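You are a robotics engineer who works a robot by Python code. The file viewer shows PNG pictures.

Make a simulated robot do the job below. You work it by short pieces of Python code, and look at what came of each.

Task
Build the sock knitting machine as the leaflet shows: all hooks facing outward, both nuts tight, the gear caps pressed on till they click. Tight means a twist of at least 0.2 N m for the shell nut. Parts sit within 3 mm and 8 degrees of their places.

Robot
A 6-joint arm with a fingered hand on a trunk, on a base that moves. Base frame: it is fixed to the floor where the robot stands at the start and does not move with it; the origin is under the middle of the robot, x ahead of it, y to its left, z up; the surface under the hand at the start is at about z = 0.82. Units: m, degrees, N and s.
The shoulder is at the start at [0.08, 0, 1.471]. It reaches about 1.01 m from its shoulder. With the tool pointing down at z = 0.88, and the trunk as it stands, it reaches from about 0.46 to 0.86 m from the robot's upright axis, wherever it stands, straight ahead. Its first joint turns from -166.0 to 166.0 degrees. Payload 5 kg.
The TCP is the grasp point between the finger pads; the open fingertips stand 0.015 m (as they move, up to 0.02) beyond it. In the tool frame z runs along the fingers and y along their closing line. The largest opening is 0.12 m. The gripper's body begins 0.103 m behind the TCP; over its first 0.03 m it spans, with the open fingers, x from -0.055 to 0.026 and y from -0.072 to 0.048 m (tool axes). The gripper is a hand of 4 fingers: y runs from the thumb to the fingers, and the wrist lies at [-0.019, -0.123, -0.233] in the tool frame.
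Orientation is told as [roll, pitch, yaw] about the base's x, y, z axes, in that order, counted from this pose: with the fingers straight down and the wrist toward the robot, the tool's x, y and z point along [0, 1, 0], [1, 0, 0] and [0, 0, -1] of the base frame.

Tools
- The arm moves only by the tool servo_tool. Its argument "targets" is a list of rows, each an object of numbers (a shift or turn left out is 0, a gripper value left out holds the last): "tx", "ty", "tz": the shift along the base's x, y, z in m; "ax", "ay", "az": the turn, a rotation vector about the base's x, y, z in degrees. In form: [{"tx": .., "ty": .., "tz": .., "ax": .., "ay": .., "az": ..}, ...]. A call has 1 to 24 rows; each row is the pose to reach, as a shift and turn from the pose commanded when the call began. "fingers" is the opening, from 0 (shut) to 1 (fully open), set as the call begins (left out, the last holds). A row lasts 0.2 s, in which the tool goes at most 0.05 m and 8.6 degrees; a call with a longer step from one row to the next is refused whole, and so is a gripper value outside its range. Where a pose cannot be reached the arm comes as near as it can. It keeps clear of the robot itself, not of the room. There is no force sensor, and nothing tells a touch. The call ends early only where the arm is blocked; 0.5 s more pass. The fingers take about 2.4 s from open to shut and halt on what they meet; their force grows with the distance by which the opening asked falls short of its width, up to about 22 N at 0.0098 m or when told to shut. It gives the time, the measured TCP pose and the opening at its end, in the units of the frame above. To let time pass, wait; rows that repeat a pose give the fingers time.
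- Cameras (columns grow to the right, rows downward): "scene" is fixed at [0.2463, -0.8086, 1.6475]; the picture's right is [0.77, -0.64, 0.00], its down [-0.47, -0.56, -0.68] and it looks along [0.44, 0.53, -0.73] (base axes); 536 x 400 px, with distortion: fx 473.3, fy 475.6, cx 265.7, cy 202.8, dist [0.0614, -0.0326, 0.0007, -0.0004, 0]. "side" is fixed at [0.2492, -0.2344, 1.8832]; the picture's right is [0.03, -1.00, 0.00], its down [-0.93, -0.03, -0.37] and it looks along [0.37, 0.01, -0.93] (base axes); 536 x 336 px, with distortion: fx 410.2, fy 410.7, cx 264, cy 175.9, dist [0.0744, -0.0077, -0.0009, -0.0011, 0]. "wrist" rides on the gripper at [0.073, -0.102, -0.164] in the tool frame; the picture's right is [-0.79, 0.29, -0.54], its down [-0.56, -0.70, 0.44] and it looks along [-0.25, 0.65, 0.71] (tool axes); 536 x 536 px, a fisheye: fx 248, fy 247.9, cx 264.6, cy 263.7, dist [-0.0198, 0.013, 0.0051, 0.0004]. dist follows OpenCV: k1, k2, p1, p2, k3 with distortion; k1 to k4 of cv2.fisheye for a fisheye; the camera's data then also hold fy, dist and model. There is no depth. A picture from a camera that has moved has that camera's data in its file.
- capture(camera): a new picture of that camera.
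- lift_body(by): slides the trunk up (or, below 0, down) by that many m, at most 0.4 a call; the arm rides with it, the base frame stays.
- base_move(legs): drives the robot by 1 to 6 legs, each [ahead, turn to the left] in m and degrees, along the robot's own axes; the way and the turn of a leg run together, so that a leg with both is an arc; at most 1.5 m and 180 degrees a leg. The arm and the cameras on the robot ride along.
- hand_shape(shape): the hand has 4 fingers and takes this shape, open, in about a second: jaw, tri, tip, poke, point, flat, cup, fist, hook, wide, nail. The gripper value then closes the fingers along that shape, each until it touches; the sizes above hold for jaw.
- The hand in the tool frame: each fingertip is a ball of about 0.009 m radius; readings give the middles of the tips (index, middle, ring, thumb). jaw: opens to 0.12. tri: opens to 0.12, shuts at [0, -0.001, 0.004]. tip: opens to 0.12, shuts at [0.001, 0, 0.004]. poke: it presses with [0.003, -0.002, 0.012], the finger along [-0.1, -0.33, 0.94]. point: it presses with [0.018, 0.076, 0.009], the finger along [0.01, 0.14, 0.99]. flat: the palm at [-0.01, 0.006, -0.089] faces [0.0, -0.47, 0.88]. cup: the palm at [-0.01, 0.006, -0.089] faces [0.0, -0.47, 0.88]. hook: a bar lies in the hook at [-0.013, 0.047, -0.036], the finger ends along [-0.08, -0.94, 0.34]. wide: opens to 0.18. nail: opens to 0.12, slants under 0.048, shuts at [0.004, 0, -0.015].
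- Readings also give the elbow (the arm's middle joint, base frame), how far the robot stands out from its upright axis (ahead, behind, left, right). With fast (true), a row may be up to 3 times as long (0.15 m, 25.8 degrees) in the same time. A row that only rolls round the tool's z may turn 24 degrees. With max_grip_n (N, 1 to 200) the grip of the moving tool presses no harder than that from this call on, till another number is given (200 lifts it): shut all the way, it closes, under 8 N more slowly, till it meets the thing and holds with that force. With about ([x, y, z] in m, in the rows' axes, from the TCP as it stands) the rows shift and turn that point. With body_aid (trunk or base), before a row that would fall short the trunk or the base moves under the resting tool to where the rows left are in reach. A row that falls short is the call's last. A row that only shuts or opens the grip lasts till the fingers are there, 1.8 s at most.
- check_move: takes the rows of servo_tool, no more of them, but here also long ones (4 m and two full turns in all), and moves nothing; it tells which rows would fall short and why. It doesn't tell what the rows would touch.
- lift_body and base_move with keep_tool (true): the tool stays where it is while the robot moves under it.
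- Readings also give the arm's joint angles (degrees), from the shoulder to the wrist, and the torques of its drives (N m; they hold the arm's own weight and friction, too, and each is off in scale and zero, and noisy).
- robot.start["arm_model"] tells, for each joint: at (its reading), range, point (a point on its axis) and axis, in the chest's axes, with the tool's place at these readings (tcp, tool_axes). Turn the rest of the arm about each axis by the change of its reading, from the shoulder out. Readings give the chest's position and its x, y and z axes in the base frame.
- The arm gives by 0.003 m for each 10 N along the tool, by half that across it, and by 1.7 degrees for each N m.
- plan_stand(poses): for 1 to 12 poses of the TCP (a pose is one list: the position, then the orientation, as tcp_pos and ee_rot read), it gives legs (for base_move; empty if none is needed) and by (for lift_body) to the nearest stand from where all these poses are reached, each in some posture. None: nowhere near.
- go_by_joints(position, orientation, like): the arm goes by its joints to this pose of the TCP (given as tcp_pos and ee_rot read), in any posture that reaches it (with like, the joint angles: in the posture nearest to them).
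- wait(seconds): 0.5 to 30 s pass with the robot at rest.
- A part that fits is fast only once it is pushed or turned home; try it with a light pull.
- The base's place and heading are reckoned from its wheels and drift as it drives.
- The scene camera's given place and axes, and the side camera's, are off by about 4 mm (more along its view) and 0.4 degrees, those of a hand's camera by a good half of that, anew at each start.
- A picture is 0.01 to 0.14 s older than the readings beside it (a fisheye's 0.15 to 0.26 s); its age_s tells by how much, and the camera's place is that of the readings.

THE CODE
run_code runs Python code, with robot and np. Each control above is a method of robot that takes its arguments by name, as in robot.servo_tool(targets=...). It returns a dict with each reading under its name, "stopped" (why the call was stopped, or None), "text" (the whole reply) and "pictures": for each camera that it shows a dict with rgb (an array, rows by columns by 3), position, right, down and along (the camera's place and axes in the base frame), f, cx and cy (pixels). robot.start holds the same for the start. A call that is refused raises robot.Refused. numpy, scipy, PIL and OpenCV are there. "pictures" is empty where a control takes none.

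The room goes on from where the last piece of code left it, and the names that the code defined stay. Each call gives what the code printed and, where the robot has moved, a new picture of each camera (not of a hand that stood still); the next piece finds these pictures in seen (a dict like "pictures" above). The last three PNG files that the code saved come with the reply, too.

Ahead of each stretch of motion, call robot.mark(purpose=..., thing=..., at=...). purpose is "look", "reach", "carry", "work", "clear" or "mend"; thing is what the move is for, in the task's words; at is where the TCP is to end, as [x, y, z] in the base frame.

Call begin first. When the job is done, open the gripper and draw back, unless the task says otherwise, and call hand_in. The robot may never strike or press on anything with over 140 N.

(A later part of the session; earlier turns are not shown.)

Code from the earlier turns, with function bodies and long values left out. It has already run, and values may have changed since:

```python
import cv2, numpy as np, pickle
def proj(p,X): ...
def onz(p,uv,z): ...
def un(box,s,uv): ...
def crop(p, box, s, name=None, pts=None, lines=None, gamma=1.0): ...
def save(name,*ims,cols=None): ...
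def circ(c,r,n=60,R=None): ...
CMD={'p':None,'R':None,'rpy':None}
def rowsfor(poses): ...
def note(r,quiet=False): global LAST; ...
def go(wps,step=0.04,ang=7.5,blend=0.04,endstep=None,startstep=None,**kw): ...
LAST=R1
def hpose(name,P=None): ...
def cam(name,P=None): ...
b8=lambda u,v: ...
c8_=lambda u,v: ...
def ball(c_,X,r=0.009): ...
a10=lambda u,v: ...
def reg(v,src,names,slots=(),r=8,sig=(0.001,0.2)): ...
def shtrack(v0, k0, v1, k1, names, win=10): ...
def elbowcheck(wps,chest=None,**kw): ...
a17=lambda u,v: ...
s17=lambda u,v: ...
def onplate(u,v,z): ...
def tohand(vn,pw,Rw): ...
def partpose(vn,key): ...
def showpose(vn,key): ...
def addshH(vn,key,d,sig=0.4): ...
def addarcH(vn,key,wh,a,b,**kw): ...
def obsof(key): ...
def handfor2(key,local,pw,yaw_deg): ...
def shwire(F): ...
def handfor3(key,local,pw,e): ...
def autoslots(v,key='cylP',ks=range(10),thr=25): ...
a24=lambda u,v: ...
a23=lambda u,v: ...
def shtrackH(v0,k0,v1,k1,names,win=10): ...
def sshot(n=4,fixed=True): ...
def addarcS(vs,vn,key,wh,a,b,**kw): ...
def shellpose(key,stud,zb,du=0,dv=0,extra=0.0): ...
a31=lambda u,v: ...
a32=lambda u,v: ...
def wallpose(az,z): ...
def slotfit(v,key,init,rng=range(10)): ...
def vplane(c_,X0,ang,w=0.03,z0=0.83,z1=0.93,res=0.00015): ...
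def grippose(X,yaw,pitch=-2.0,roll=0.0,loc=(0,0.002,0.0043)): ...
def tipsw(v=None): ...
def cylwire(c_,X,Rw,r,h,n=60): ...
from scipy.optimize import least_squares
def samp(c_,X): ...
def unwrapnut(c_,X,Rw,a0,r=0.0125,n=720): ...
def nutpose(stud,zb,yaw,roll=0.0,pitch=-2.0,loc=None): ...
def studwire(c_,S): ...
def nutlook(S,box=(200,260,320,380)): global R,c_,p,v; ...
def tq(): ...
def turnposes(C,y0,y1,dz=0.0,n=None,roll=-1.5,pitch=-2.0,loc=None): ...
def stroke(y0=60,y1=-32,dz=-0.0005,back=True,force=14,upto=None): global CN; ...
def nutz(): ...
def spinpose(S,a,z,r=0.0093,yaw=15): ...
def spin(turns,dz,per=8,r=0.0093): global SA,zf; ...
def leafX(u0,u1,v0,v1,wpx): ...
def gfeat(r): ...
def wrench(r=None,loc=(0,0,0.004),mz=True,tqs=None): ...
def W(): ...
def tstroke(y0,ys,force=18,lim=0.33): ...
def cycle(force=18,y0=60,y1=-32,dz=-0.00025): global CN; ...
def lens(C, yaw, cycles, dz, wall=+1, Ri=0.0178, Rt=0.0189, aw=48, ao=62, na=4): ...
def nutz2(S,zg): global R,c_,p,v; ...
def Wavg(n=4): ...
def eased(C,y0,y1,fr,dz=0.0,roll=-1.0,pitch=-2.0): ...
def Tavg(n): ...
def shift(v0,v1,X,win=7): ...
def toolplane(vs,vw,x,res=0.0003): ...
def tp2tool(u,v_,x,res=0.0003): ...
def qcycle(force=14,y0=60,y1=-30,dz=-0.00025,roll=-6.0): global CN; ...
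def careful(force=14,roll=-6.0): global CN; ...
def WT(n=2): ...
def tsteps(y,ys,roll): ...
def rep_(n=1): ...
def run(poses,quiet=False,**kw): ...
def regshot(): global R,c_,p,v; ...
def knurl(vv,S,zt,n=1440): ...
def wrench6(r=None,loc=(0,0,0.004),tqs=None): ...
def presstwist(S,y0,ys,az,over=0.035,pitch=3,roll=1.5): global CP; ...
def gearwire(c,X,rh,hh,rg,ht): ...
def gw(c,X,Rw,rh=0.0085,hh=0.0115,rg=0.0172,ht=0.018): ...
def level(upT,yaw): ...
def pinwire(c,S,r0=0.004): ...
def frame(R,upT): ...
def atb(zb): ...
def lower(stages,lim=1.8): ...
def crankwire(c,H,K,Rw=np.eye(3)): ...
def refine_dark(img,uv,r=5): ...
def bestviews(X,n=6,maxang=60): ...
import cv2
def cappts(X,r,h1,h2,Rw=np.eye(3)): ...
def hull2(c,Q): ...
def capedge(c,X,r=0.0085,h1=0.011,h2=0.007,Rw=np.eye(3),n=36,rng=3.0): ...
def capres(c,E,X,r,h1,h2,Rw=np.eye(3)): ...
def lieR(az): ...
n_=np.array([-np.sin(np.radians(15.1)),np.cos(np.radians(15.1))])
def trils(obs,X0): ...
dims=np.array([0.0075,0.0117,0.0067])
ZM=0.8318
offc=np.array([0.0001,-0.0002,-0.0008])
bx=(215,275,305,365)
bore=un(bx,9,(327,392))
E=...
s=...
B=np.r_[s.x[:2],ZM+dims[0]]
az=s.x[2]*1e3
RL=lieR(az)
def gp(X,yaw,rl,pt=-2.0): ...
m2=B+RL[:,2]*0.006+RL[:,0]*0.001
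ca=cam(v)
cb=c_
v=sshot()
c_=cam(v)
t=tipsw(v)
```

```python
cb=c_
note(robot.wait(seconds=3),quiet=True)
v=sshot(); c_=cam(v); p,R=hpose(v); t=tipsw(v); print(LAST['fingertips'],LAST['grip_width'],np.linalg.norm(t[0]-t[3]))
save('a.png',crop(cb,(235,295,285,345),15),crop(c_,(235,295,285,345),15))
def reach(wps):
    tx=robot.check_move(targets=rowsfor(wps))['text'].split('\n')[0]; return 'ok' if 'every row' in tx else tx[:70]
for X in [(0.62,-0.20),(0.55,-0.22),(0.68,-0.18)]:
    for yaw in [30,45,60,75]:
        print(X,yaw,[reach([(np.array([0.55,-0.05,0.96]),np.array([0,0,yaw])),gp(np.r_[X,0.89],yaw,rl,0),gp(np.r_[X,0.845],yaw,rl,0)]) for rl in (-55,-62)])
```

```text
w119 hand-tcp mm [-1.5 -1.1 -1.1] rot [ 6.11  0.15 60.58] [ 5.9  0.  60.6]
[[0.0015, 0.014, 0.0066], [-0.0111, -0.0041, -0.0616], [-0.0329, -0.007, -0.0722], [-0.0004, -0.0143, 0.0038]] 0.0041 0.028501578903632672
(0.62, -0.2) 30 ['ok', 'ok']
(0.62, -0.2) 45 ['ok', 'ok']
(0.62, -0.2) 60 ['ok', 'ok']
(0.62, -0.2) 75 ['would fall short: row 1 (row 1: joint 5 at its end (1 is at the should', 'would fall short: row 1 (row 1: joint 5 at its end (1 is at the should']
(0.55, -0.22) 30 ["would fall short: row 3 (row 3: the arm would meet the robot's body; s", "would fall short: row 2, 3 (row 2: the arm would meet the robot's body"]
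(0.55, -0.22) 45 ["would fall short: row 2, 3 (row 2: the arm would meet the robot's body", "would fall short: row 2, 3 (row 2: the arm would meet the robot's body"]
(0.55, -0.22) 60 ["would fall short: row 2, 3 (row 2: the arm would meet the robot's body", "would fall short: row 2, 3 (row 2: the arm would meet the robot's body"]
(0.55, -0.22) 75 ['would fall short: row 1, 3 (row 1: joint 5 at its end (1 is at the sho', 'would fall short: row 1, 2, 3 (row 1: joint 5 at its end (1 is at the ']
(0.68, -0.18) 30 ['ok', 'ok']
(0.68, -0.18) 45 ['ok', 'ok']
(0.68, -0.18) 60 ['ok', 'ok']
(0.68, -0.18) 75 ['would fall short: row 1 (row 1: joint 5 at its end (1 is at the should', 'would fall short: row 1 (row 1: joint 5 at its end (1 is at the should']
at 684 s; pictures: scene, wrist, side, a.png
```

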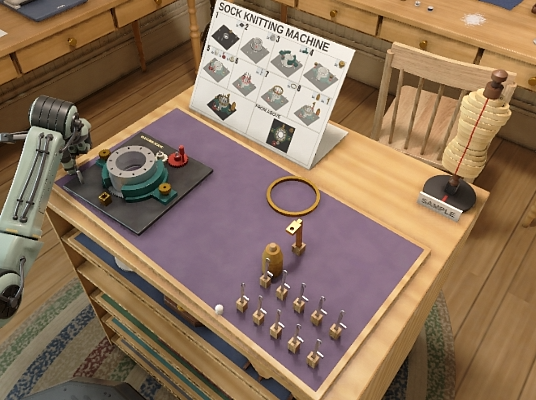

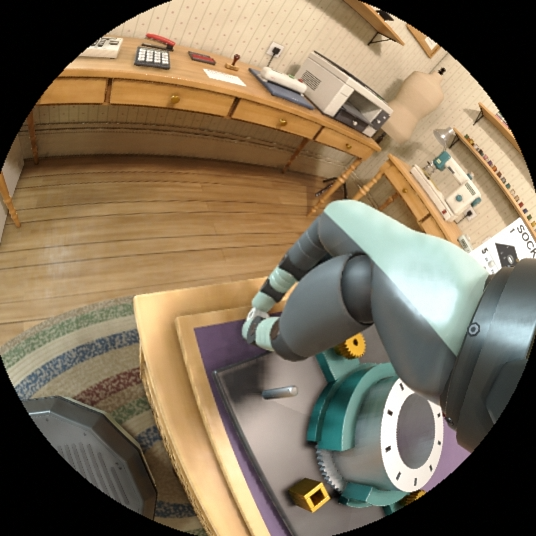

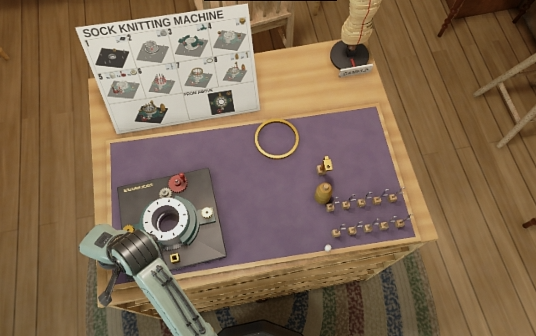

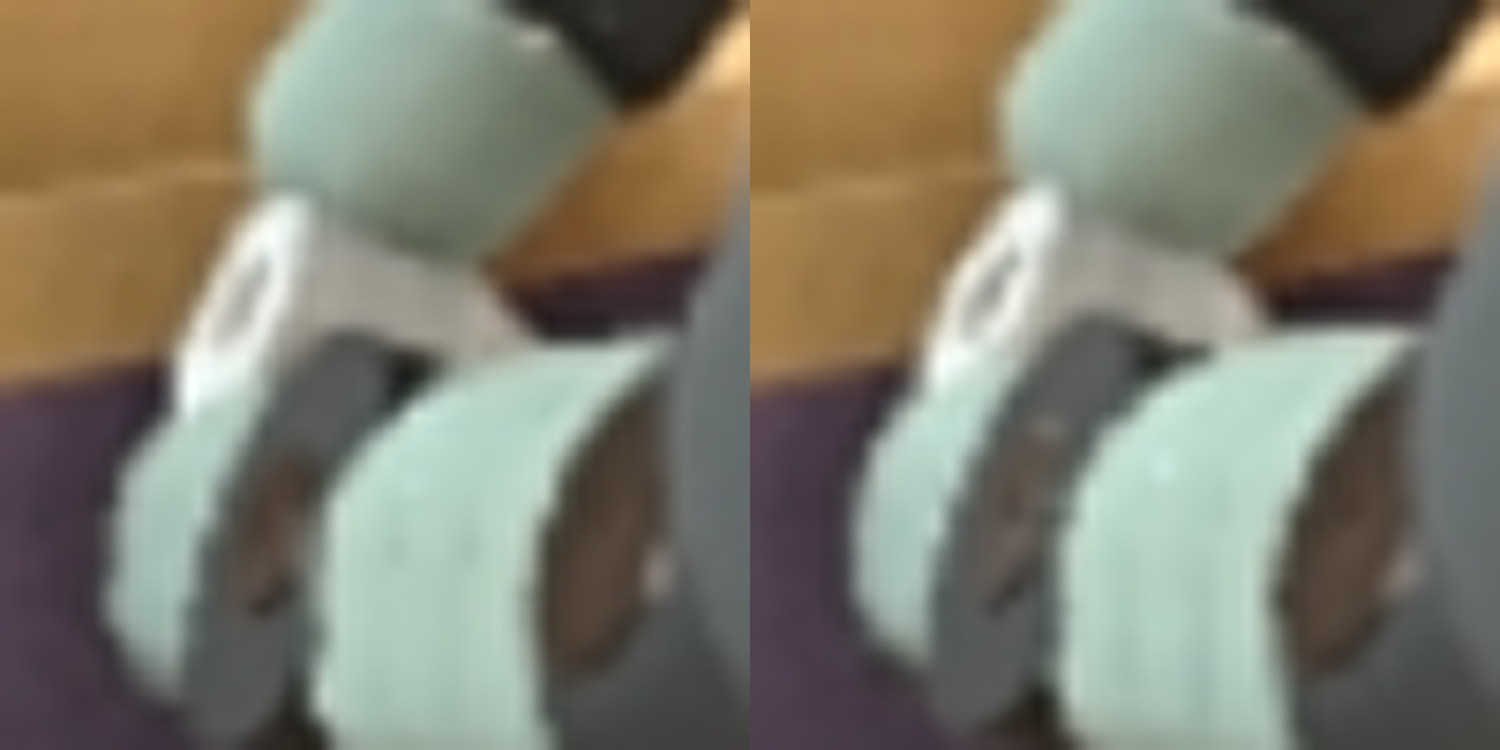

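```python
cb=c_
for k in range(4):
    note(robot.wait(seconds=1.5),quiet=True); f_=np.array(LAST['fingertips']); print(LAST['time_s'],LAST['grip_width'],f_[0],f_[3],np.linalg.norm(f_[0]-f_[3]).round(4))
v=sshot(); c_=cam(v)
save('a.png',crop(cb,(235,295,285,345),15),crop(c_,(235,295,285,345),15))
```

```text
685.9 0.0041 [0.0021 0.0128 0.0062] [-0.0005 -0.0146  0.0041] 0.0276
687.4 0.0034 [0.002  0.0142 0.0062] [ 0.0015 -0.0142  0.0039] 0.0285
688.9 0.0023 [0.002  0.0142 0.0062] [-0.0003 -0.0135  0.0032] 0.028
690.4 0.0019 [0.002  0.0142 0.0062] [-0.0003 -0.0135  0.0032] 0.028
w120 hand-tcp mm [-1.5 -1.1 -1.1] rot [ 6.11  0.15 60.58] [ 5.9  0.  60.6]
at 691 s; pictures: scene, wrist, side, a.png
```

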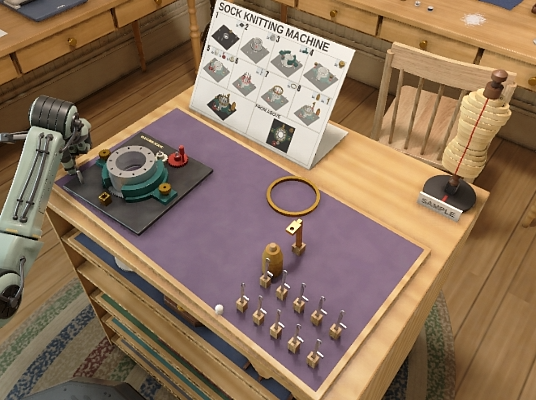

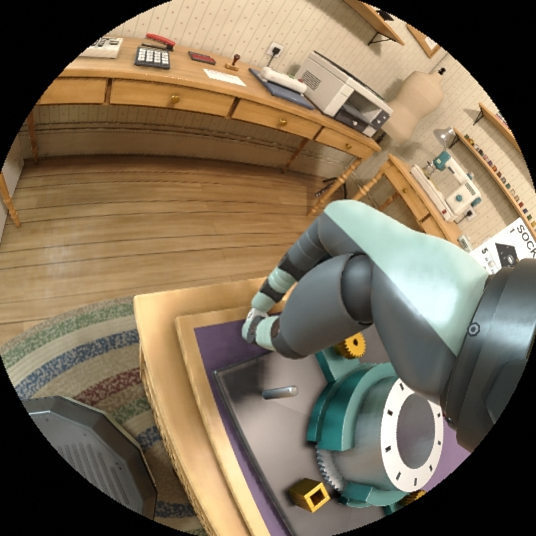

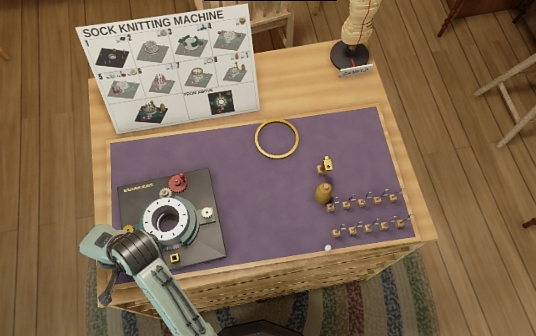

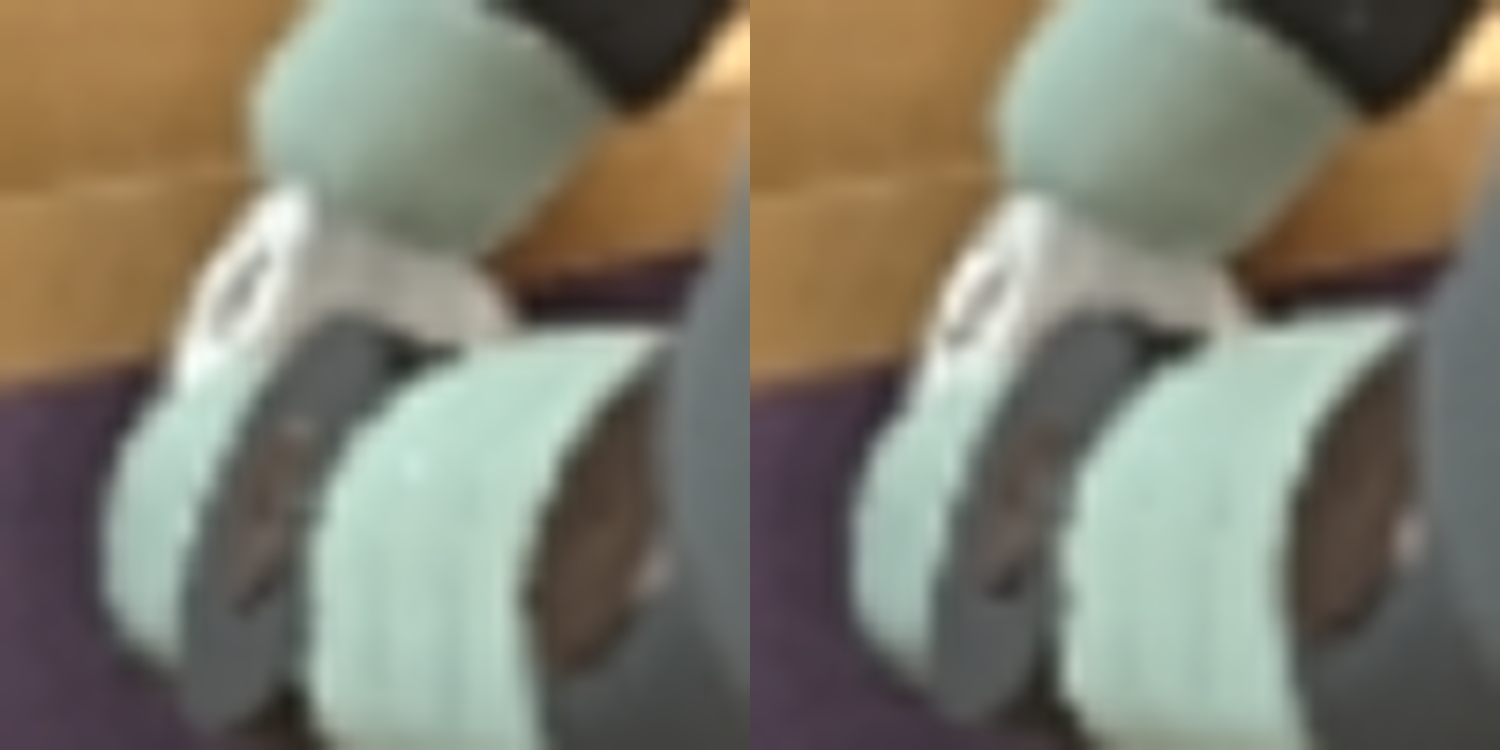

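```python
cb=c_
for k in range(4):
    note(robot.wait(seconds=2),quiet=True); f_=np.array(LAST['fingertips']); print(LAST['time_s'],LAST['grip_width'],f_[0],f_[3],np.linalg.norm(f_[0]-f_[3]).round(4),f_[1])
v=sshot(); c_=cam(v); print(LAST['text'])
save('a.png',crop(cb,(235,295,285,345),15),crop(c_,(235,295,285,345),15))
```

```text
693.0 0.0019 [0.002  0.0142 0.0062] [-0.0003 -0.0135  0.0032] 0.028 [-0.0111 -0.0041 -0.0616]
695.0 0.0019 [0.002  0.0142 0.0062] [-0.0003 -0.0135  0.0032] 0.028 [-0.0111 -0.0041 -0.0616]
697.0 0.0019 [0.002  0.0142 0.0062] [-0.0003 -0.0135  0.0032] 0.028 [-0.0111 -0.0041 -0.0616]
699.0 0.0019 [0.002  0.0142 0.0062] [-0.0003 -0.0135  0.0032] 0.028 [-0.0111 -0.0041 -0.0616]
w121 hand-tcp mm [-1.5 -1.1 -1.1] rot [ 6.11  0.15 60.58] [ 5.9  0.  60.6]
time_s: 699.5
tcp_pos: [0.4254, 0.1533, 0.8521]
ee_rot: [5.9, 0.0, 60.6]
grip_width: 0.0019
shape: tip
fingertips: [[0.002, 0.0142, 0.0062], [-0.0111, -0.0041, -0.0616], [-0.0329, -0.007, -0.0722], [-0.0003, -0.0135, 0.0032]]
joint angles: [-24.4, 1.5, 0.0, 119.3, 18.5, -87.7, -16.6]
joint torques: [0.1, 13.54, -0.01, 10.0, 0.59, 1.02, 0.04]
elbow: [0.1528, -0.1629, 0.9434]
trunk travel left (down, up): [-0.625, 0.215]
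robot x, y, heading: [0.0364, -0.2107, 12.5]
stands out: [0.536, 0.296, 0.338, 0.338]
chest position: [0.0357, -0.2123, 1.3469]
chest axes: [[0.9754, 0.2204, 0.0], [-0.2204, 0.9754, -0.0001], [0.0, 0.0001, 1.0]]
at 699 s; pictures: scene, wrist, side, a.png
```

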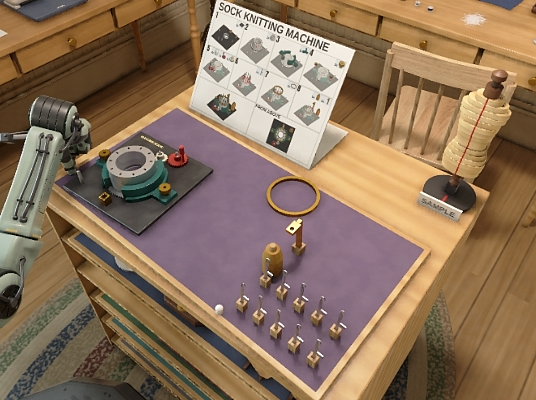

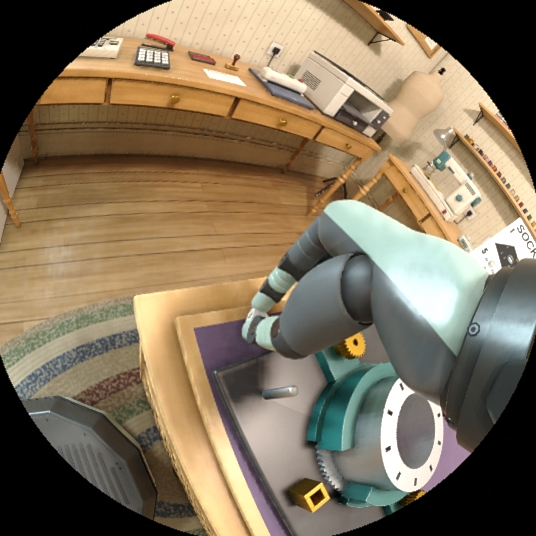

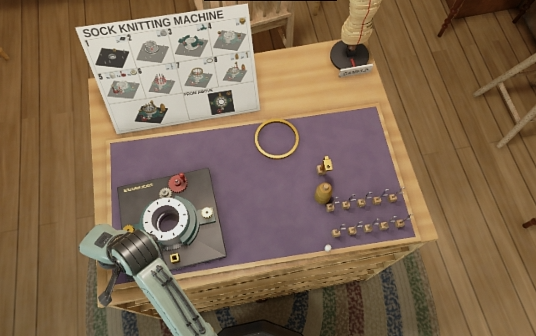

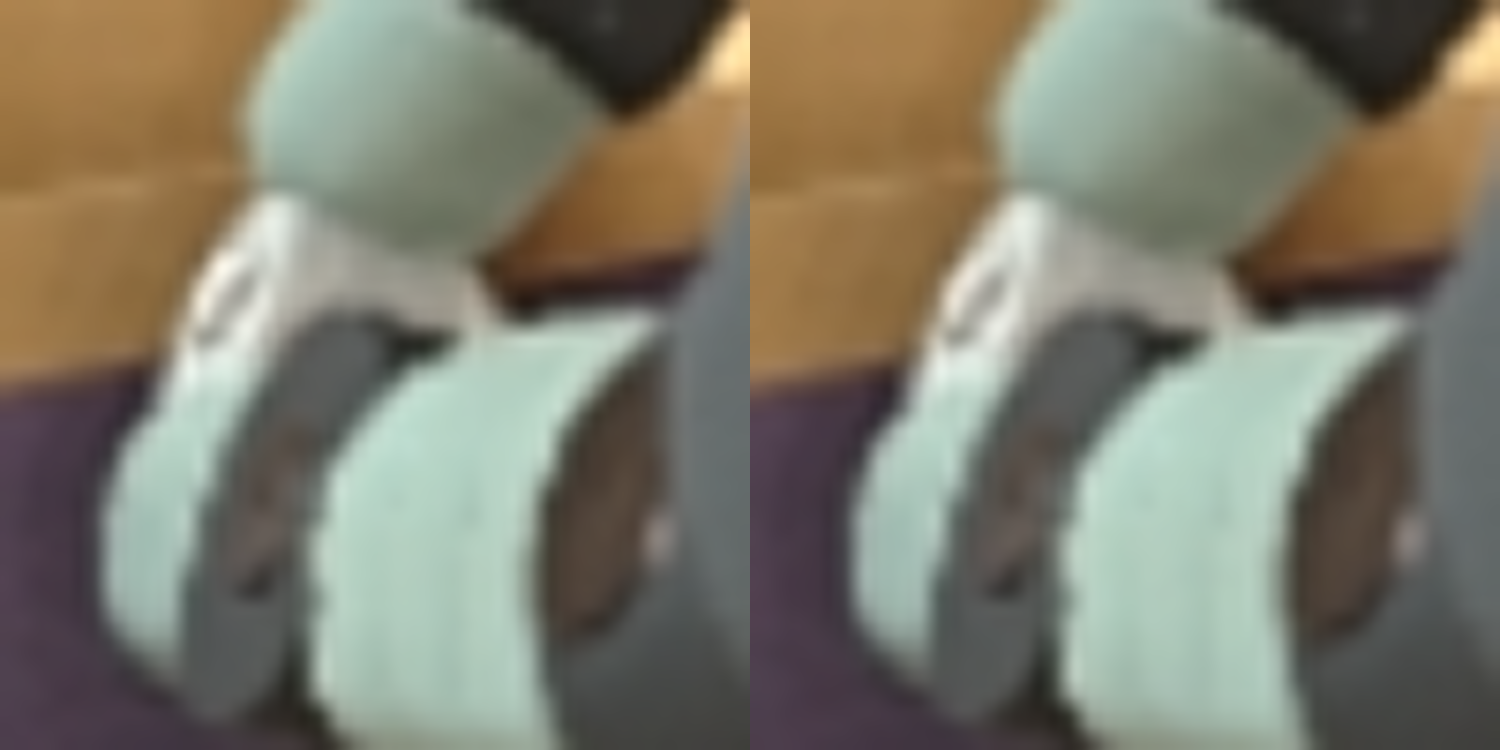

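```python
def shiftlk(a,b,uv,r=6):
    g=lambda c:cv2.cvtColor(np.clip(c['rgb'],0,255).astype(np.uint8),cv2.COLOR_RGB2GRAY)
    p1,st,er=cv2.calcOpticalFlowPyrLK(g(a),g(b),np.array([[uv]],np.float32),None,winSize=(2*r+1,2*r+1),maxLevel=1); return p1[0,0]-uv
a=cam('w117')
for k in ['w118','w119','w120','w121']:
    b=cam(k)
    print(k,'matcorner',shiftlk(a,b,np.array([195,326.])).round(2),'platecorner',shiftlk(a,b,np.array([218,371.])).round(2),'bore',shiftlk(a,b,np.array([251.5,313.]),3).round(2),'brim',shiftlk(a,b,np.array([267,315.]),3).round(2))
Xb=onz(a,np.array([251.5,313.]),0.839)
print([ (proj(cam(k),Xb[None])[0]-[251.5,313]).round(2) for k in ['w118','w121']], (proj(cam('w121'),onz(a,np.array([195,326.]),ZM)[None])[0]-[195,326]).round(2))
```

```text
w118 matcorner [-1.56  1.35] platecorner [-1.92  0.54] bore [-0.8   0.91] brim [-0.36  0.26]
w119 matcorner [-1.23  1.45] platecorner [-1.93  0.49] bore [-0.81  0.08] brim [-0.6  -0.61]
w120 matcorner [-1.32  1.39] platecorner [-1.95  0.48] bore [-1.06  0.38] brim [-1.74 -1.3 ]
w121 matcorner [-1.33  1.35] platecorner [-1.95  0.51] bore [-0.96  0.31] brim [-1.76 -1.28]
[array([-2.86,  1.95]), array([-2.85,  1.94])] [-2.36  1.8 ]
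at 699 s; pictures: none, as the robot has not moved
```

```python
run([(CMD['p']-[0,0,0.0015],CMD['rpy'])],quiet=True)
run([(CMD['p'],CMD['rpy'])],fingers=0.17)
go([(CMD['p']+[0,0,0.05],np.array([3,0,55.]))],step=0.025,startstep=0.008)
regshot(); cn=c_; vn=v
note(robot.hand_shape(shape='nail'))
print(LAST['fingertips'])
save('a.png',crop(cn,(200,290,300,390),8))
```

```text
t 701.6 stop None tcp [0.424, 0.1527, 0.8503] [5.9, 0.0, 60.6] err mm [-0.6  1.  -1.4] w 0.0184 q [-24.4, 1.4, 0.0, 119.1, 18.5, -87.3, -16.7] tq [0.39, 13.47, -0.2, 10.19, 0.6, 1.02, 0.06] chest z 1.3469
  TEXT: ["joints allow a turn about the tool's z of: [80.0, -70.0]"]
t 702.9 stop None tcp [0.4238, 0.1519, 0.9011] [2.9, 0.1, 54.7] err mm [-0.8  0.2 -0.6] w 0.0182 q [-28.1, 3.7, 0.0, 126.4, 10.6, -94.4, -8.7] tq [0.36, 14.26, -0.3, 9.73, 0.47, 1.06, 0.03] chest z 1.3469
  TEXT: ["joints allow a turn about the tool's z of: [70.0, -60.0]"]
w122 hand-tcp mm [-1.5 -1.  -0.5] rot [ 2.84  0.23 54.86] [ 2.9  0.1 54.7]
t 704.3 stop None tcp [0.4236, 0.1519, 0.901] [2.9, 0.1, 54.7] err mm [-1.   0.2 -0.7] w 0.1168 q [-28.1, 3.7, 0.0, 126.4, 10.7, -94.4, -8.7] tq [0.24, 13.53, -0.29, 9.47, 0.41, 1.1, 0.06] chest z 1.3469
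[[0.0003, 0.0671, 0.0046], [-0.0118, -0.0037, -0.0562], [-0.0325, -0.008, -0.0659], [0.0021, -0.0688, 0.0019]]
at 704 s; pictures: scene, wrist, side, a.png
```

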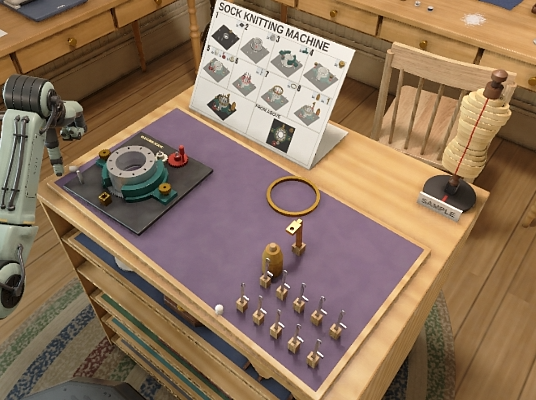

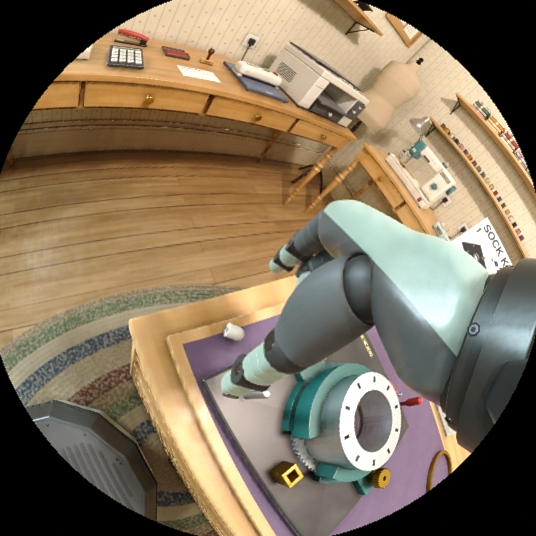

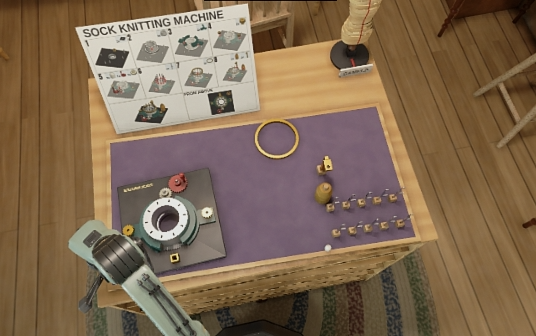

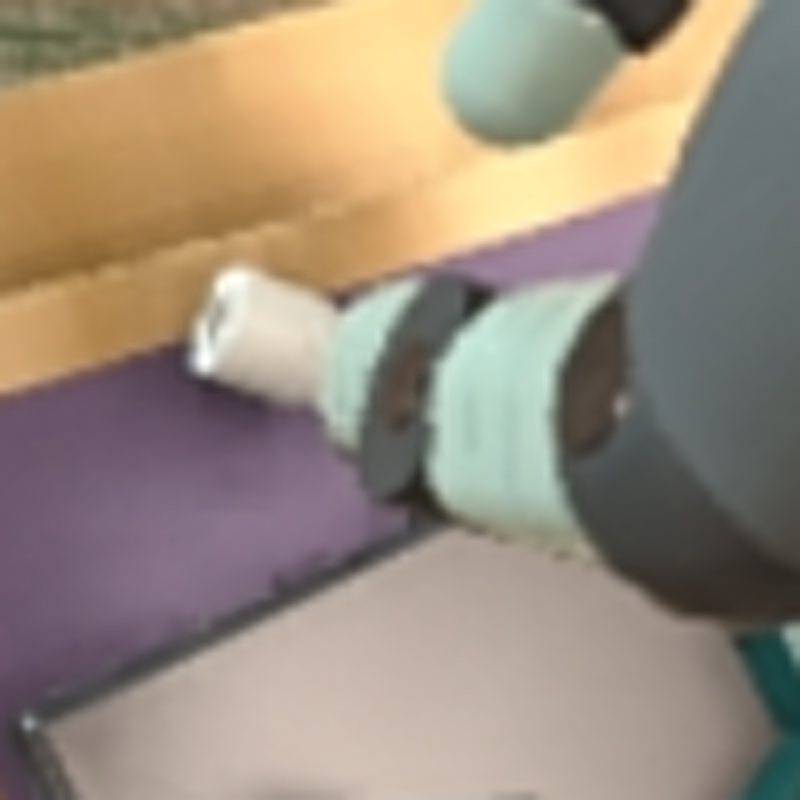

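```python
regshot(); dims=np.array([0.0072,0.0122,0.0062])
def fitlie(c,B0,az0,rng=3.0,it=2):
    for _ in range(it):
        E=capedge(c,B0,*dims,Rw=lieR(az0),rng=rng)
        s=least_squares(lambda x:capres(c,E,np.r_[x[:2],ZM+dims[0]],*dims,lieR(x[2]*1e3)),np.r_[B0[:2],az0*1e-3],loss='soft_l1',f_scale=0.3,x_scale=1e-3)
        B0=np.r_[s.x[:2],ZM+dims[0]]; az0=s.x[2]*1e3; rng=2.0
    print('lie',B0,az0,np.std(s.fun),len(E)); return B0,az0,E
B=onz(c_,un((200,290,300,390),8,(213,322)),ZM+dims[0]); B,az,E=fitlie(c_,B,-30); RL=lieR(az)
im1=crop(c_,(213,312,253,352),18,pts=E,lines=[hull2(c_,cappts(B,*dims,Rw=RL))[0],proj(c_,circ(B,dims[0],R=RL))])
Cc=B+RL[:,2]*0.007; print(Cc,(Cc[:2]-np.array([0.381,0.1114]))@n_)
yw=az+90-4
go([(np.r_[Cc[:2],0.872],np.array([0,0,yw]))],fingers=0.205,max_grip_n=5,step=0.01)
run([(CMD['p'],CMD['rpy'])],quiet=True)
regshot(); t=tipsw(v); print(LAST['fingertips'],LAST['grip_width'],W())
save('a.png',im1,crop(c_,(200,260,320,380),6,lines=[ball(c_,x) for x in t[[0,3]]]+[hull2(c_,cappts(B,*dims,Rw=RL))[0]]))
```

```text
w123 hand-tcp mm [-1.4 -0.9 -0.4] rot [ 2.84  0.23 54.86] [ 2.9  0.1 54.7]
lie [0.4181 0.1562 0.839 ] -24.07324430093106 0.23287918320999984 36
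[0.4245 0.1534 0.839 ] 0.029170572693397196
t 706.3 stop None tcp [0.4248, 0.1539, 0.8718] [0.3, 0.3, 61.4] err mm [ 0.3  0.5 -0.2] w 0.045 q [-28.0, 2.2, 0.0, 122.7, 12.4, -90.1, -16.7] tq [0.48, 12.72, -0.15, 10.22, 0.43, 1.13, 0.1] chest z 1.3469
  TEXT: ["joints allow a turn about the tool's z of: [80.0, -60.0]"]
w124 hand-tcp mm [-1.3 -2.5 -1.5] rot [ 0.16  0.47 61.44] [ 0.2  0.3 61.3]
[[0.0041, 0.0218, -0.0146], [-0.0112, -0.0041, -0.055], [-0.0324, -0.0083, -0.0646], [0.003, -0.023, -0.0171]] 0.0252 [ 0.02  0.1  -0.91 -0.02]
at 708 s; pictures: scene, wrist, side, a.png
```

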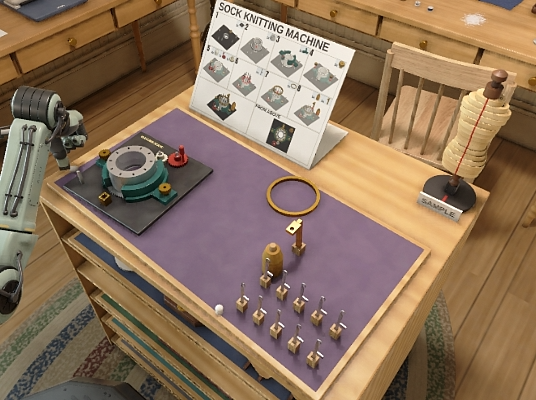

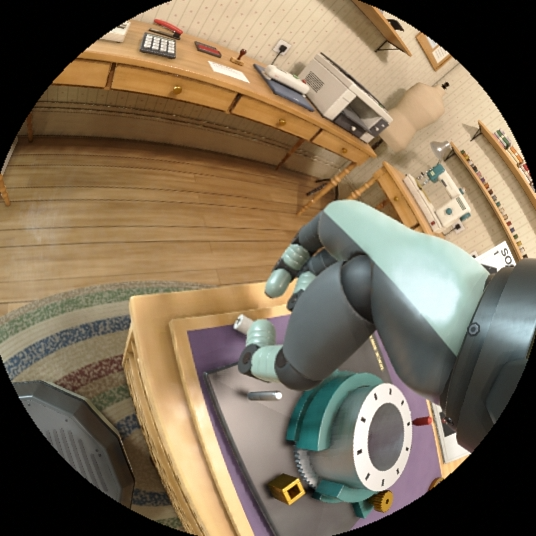

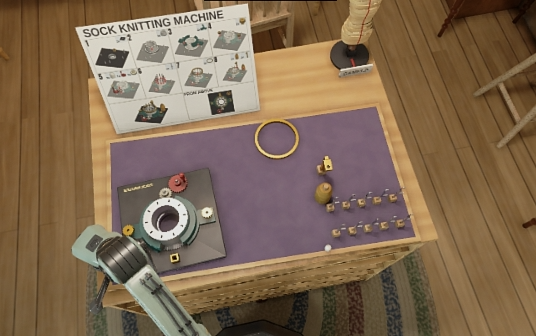

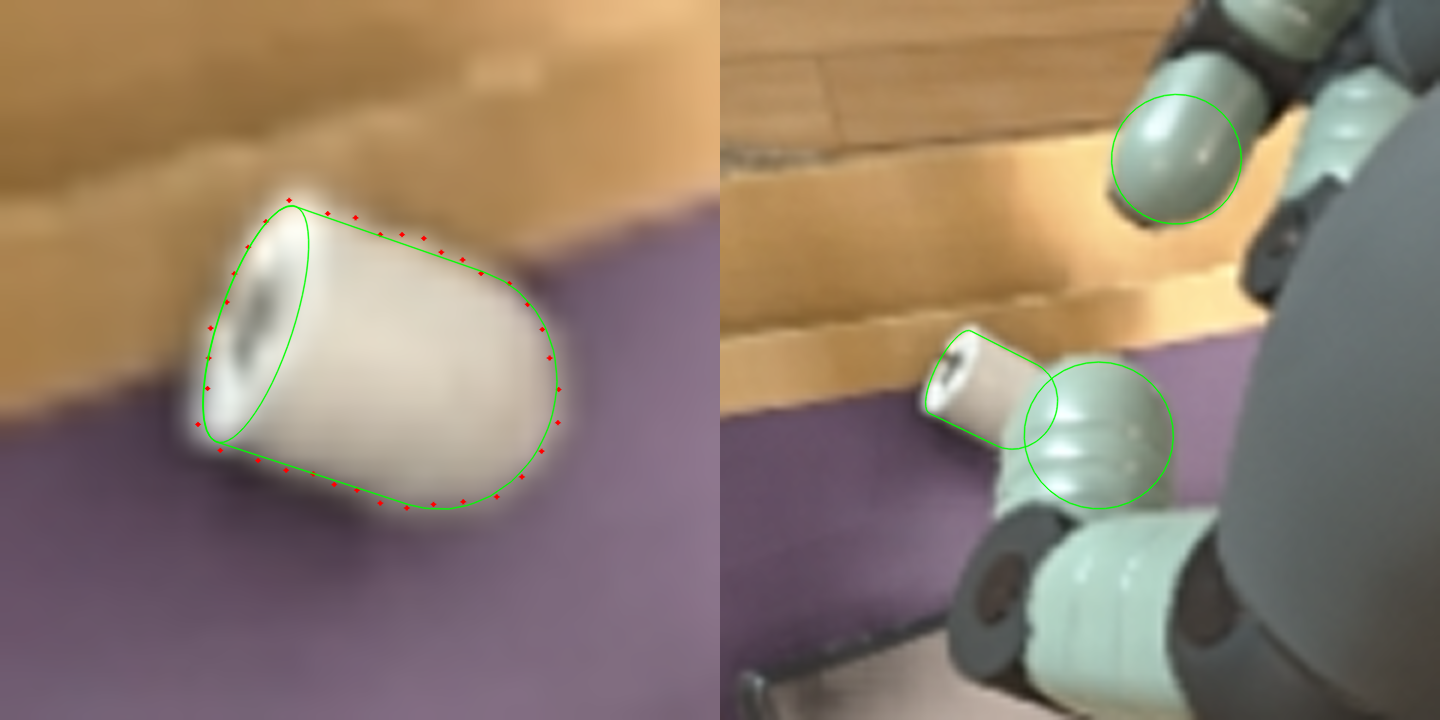

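```python
def ontoolx(c,p,R,uv,x):
    o=R.T@(c['position']-p); X=onz(c,np.array(uv,float),0.8); d=R.T@(X-c['position']); return o+d*(x-o[0])/d[0]
bx=(200,260,320,380)
for nm,q,x in [('DIP face',(275,585),0.013),('DIP face',(275,585),0.011),('DIP rim low',(232,640),0.013),('DIP rim low2',(250,675),0.013),('DIP rim',(250,560),0.013),('MCP face',(485,570),0.014),('idx nail corner',(390,195),0.009),('idx nail corner2',(420,226),0.009),('idx nail far',(445,226),0.0)]:
    print(nm,ontoolx(c_,p,R,un(bx,6,q),x).round(4))
Tl=lambda *a:p+R@np.array(a)
cs=cam('s'+v[1:]); cd=cam('d'+v[1:])
save('a.png',crop(c_,(225,255,315,385),7),crop(cs,(45,125,115,195),12,lines=[ball(cs,x) for x in t[[0,3]]]))
print(robot.start['text'][:3000] if 'text' in robot.start else robot.start.keys())
```

```text
DIP face [ 0.013  -0.05   -0.0263]
DIP face [ 0.011  -0.0483 -0.0217]
DIP rim low [ 0.013  -0.056  -0.0206]
DIP rim low2 [ 0.013  -0.0609 -0.0282]
DIP rim [ 0.013  -0.0454 -0.0174]
MCP face [ 0.014  -0.0559 -0.0673]
idx nail corner [ 0.009   0.0148 -0.0086]
idx nail corner2 [ 0.009   0.0036 -0.0215]
idx nail far [ 0.      0.0148 -0.0095]
time_s: 0.0
tcp_pos: [0.5863, -0.1036, 1.0876]
ee_rot: [0.1, 0.1, 0.0]
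grip_width: 0.1194
shape: jaw
fingertips: [[0.0082, 0.067, 0.0036], [-0.0147, 0.0685, 0.005], [-0.0365, 0.0689, -0.0001], [-0.001, -0.0692, 0.0026]]
joint angles: [17.9, 16.2, 0.0, 122.8, 10.9, -103.1, -11.9]
joint torques: [0.48, 18.82, -0.43, 8.73, 0.36, 1.19, 0.08]
elbow: [0.223, -0.0438, 1.091]
trunk travel left (down, up): [-0.75, 0.09]
robot x, y, heading: [-0.0004, -0.0042, -0.1]
stands out: [0.678, 0.296, 0.338, 0.338]
chest position: [0.0006, 0.0013, 1.4702]
chest axes: [[1.0, 0.0, -0.0001], [0.0, 1.0, 0.0], [0.0001, 0.0, 1.0]]
at 708 s; pictures: a.png
```

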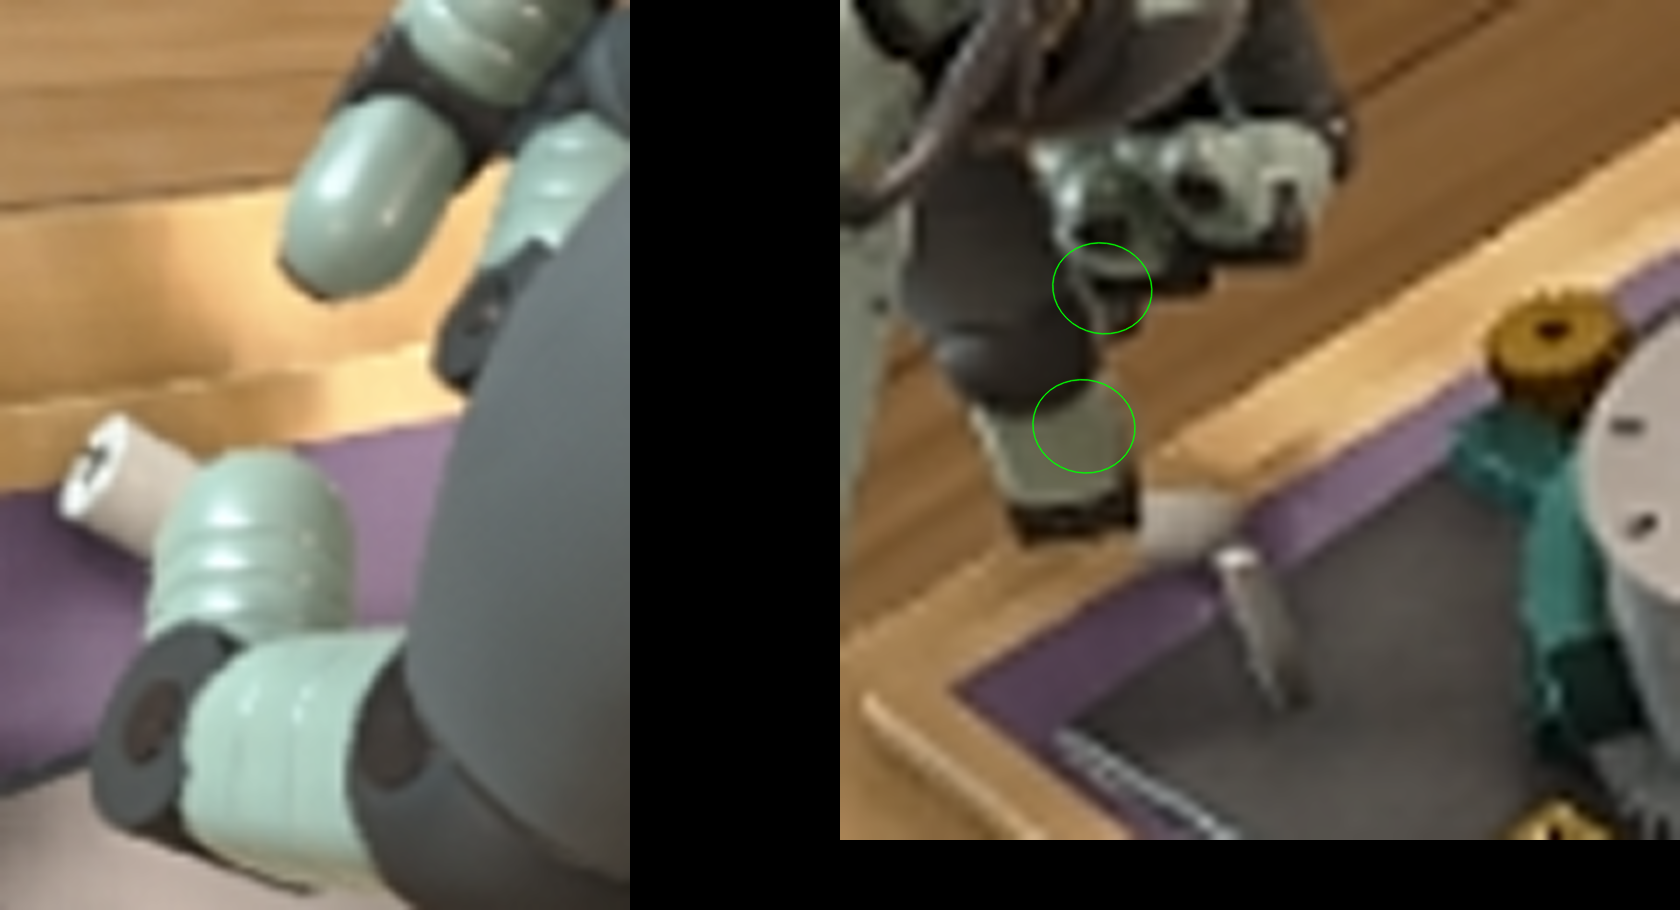

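```python
NLOC=np.array([0.0035,-0.0006,-0.016]); off=p-CMD['p']; print(off)
def gn(X,yaw,rl=0,pt=0.0,off=np.zeros(3)):
    g=grippose(X,yaw,pitch=pt,roll=rl,loc=NLOC); return (g[0]-off,g[1])
off=np.array([-0.0005,-0.001,-0.001]); Cc=B+RL[:,2]*0.0065; w00=W()
for zs in [(0.876,0.866,0.858,0.853),(0.850,0.848),(0.8465,),(0.845,),(0.8438,)]:
    run([gn(np.r_[Cc[:2],z],59,off=off) for z in zs],quiet=True); w=W(); print(zs[-1],w,((np.array(LAST['tcp_pos'])-CMD['p'])*1e3).round(1),LAST['fingertips'][0],LAST['fingertips'][3])
    if zs[-1]==0.853: w00=w
    elif w[2]-w00[2]<-2.5: break
regshot(); t=tipsw(v); print(t[[0,3]])
for q in t[[0,3]]: print('s,perp',(q-B)@RL[:,2],(q-B)@RL[:,0],(q-B)[2])
save('a.png',crop(c_,(225,255,325,385),7,lines=[ball(c_,x) for x in t[[0,3]]]+[hull2(c_,cappts(B,*dims,Rw=RL))[0]]))
```

```text
[-0.     -0.     -0.0008]
0.853 [ 0.1  -0.13 -0.45  0.07] [-1.5  1.4 -2.6] [0.0041, 0.0218, -0.0146] [0.003, -0.023, -0.0171]
0.848 [ 0.66  1.08 -4.34  0.01] [-1.1  0.6  0.1] [0.0041, 0.0218, -0.0146] [0.003, -0.023, -0.0171]
w125 hand-tcp mm [ 1.5 -0.7 -0.2] rot [ 0.14  0.53 58.91] [ 0.2  0.4 58.8]
[[0.4356 0.1749 0.8475]
 [0.4134 0.136  0.8504]]
s,perp 0.008266874443250962 0.02421404111451948 0.00851856703553755
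s,perp 0.003893815821811056 -0.020363351907949696 0.011387781146364184
at 710 s; pictures: scene, wrist, side, a.png
```

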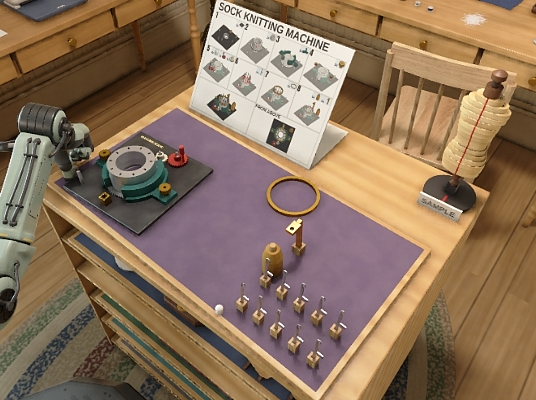

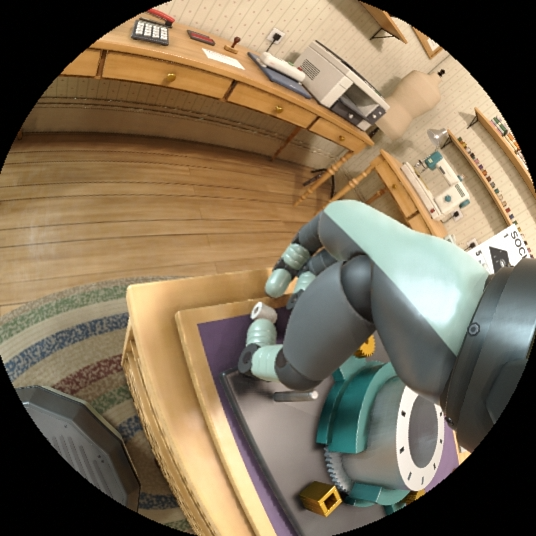

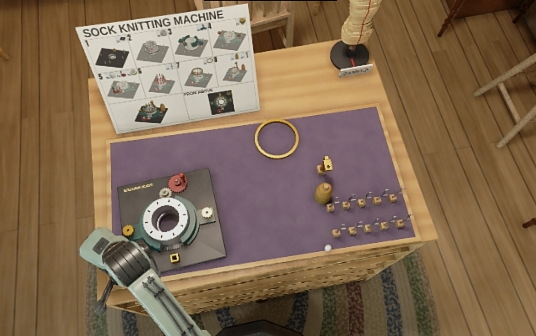

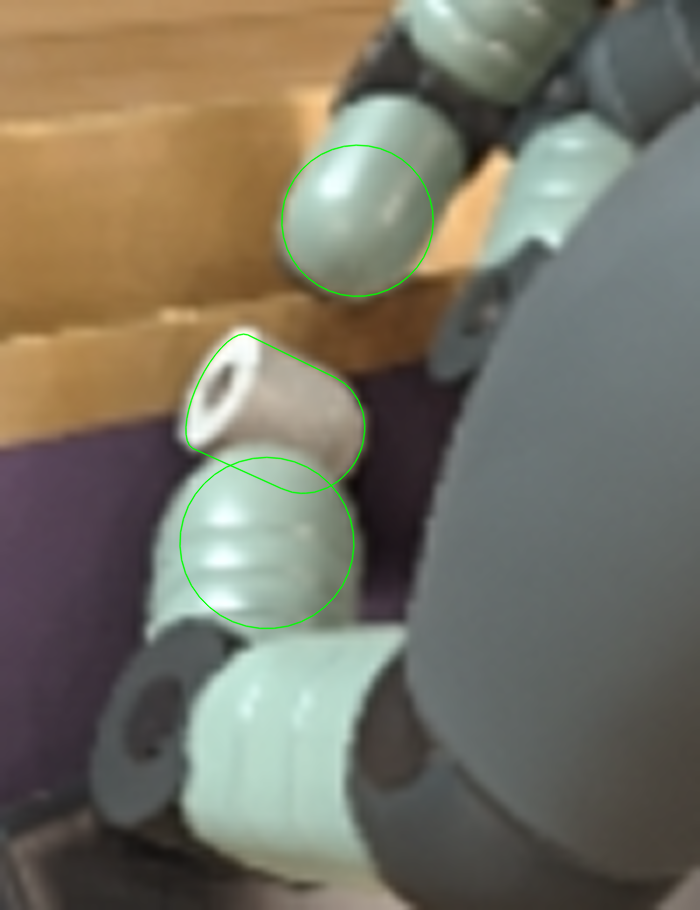

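```python
off=np.array([0.0,0.0003,-0.001])
run([gn(np.r_[Cc[:2],0.8505],62,off=off)],fingers=0.095,max_grip_n=2)
run([(CMD['p'],CMD['rpy'])],fingers=0.095,quiet=True); print(LAST['grip_width'],LAST['fingertips'],W())
v=sshot(); c1=cam(v)
C2=Cc-np.r_[n_,0]*0.002
run([gn(np.r_[(Cc*(1-k/7)+C2*k/7)[:2],0.8505-0.001*max(0,k-5)],62-40*k/7,off=off) for k in range(1,8)])
regshot(); t=tipsw(v); print(LAST['grip_width'],LAST['fingertips'],W())
save('a.png',crop(c1,(230,270,310,360),9),crop(c_,(230,270,310,360),9))
```

```text
t 710.7 stop None tcp [0.4279, 0.1528, 0.834] [0.1, 0.3, 61.7] err mm [ 0.5  0.7 -1.5] w 0.0169 q [-27.4, 0.1, 0.0, 118.3, 12.9, -83.7, -18.9] tq [0.85, 13.07, -0.2, 10.14, 0.51, 0.99, 0.07] chest z 1.3469
  TEXT: ["joints allow a turn about the tool's z of: [90.0, -70.0]"]
0.013 [[0.0053, 0.016, -0.0159], [-0.0123, -0.0043, -0.0566], [-0.0334, -0.0077, -0.0657], [0.0035, -0.0164, -0.0164]] [-0.09 -0.12 -0.65  0.01]
w126 hand-tcp mm [-0.8 -2.   0.2] rot [ 0.07  0.34 61.56] [ 0.3  0.1 61.5]
t 713.8 stop None tcp [0.4262, 0.1479, 0.8334] [0.1, 0.1, 21.6] err mm [-0.3 -0.4 -0.1] w 0.0119 q [-40.9, -1.2, 0.0, 119.5, -18.5, -86.0, 28.0] tq [0.76, 11.86, -0.43, 10.4, -0.18, 0.99, 0.0] chest z 1.3469
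  TEXT: ["joints allow a turn about the tool's z of: [50.0, -110.0]"]
w127 hand-tcp mm [-0.6  0.  -0.8] rot [ 0.07  0.44 21.69] [ 0.1  0.1 21.7]
0.0119 [[0.0058, 0.0153, -0.0143], [-0.012, -0.0042, -0.0547], [-0.0332, -0.0086, -0.0654], [0.0035, -0.0164, -0.0164]] [-0.28 -0.45  0.18  0.04]
at 714 s; pictures: scene, wrist, side, a.png
```

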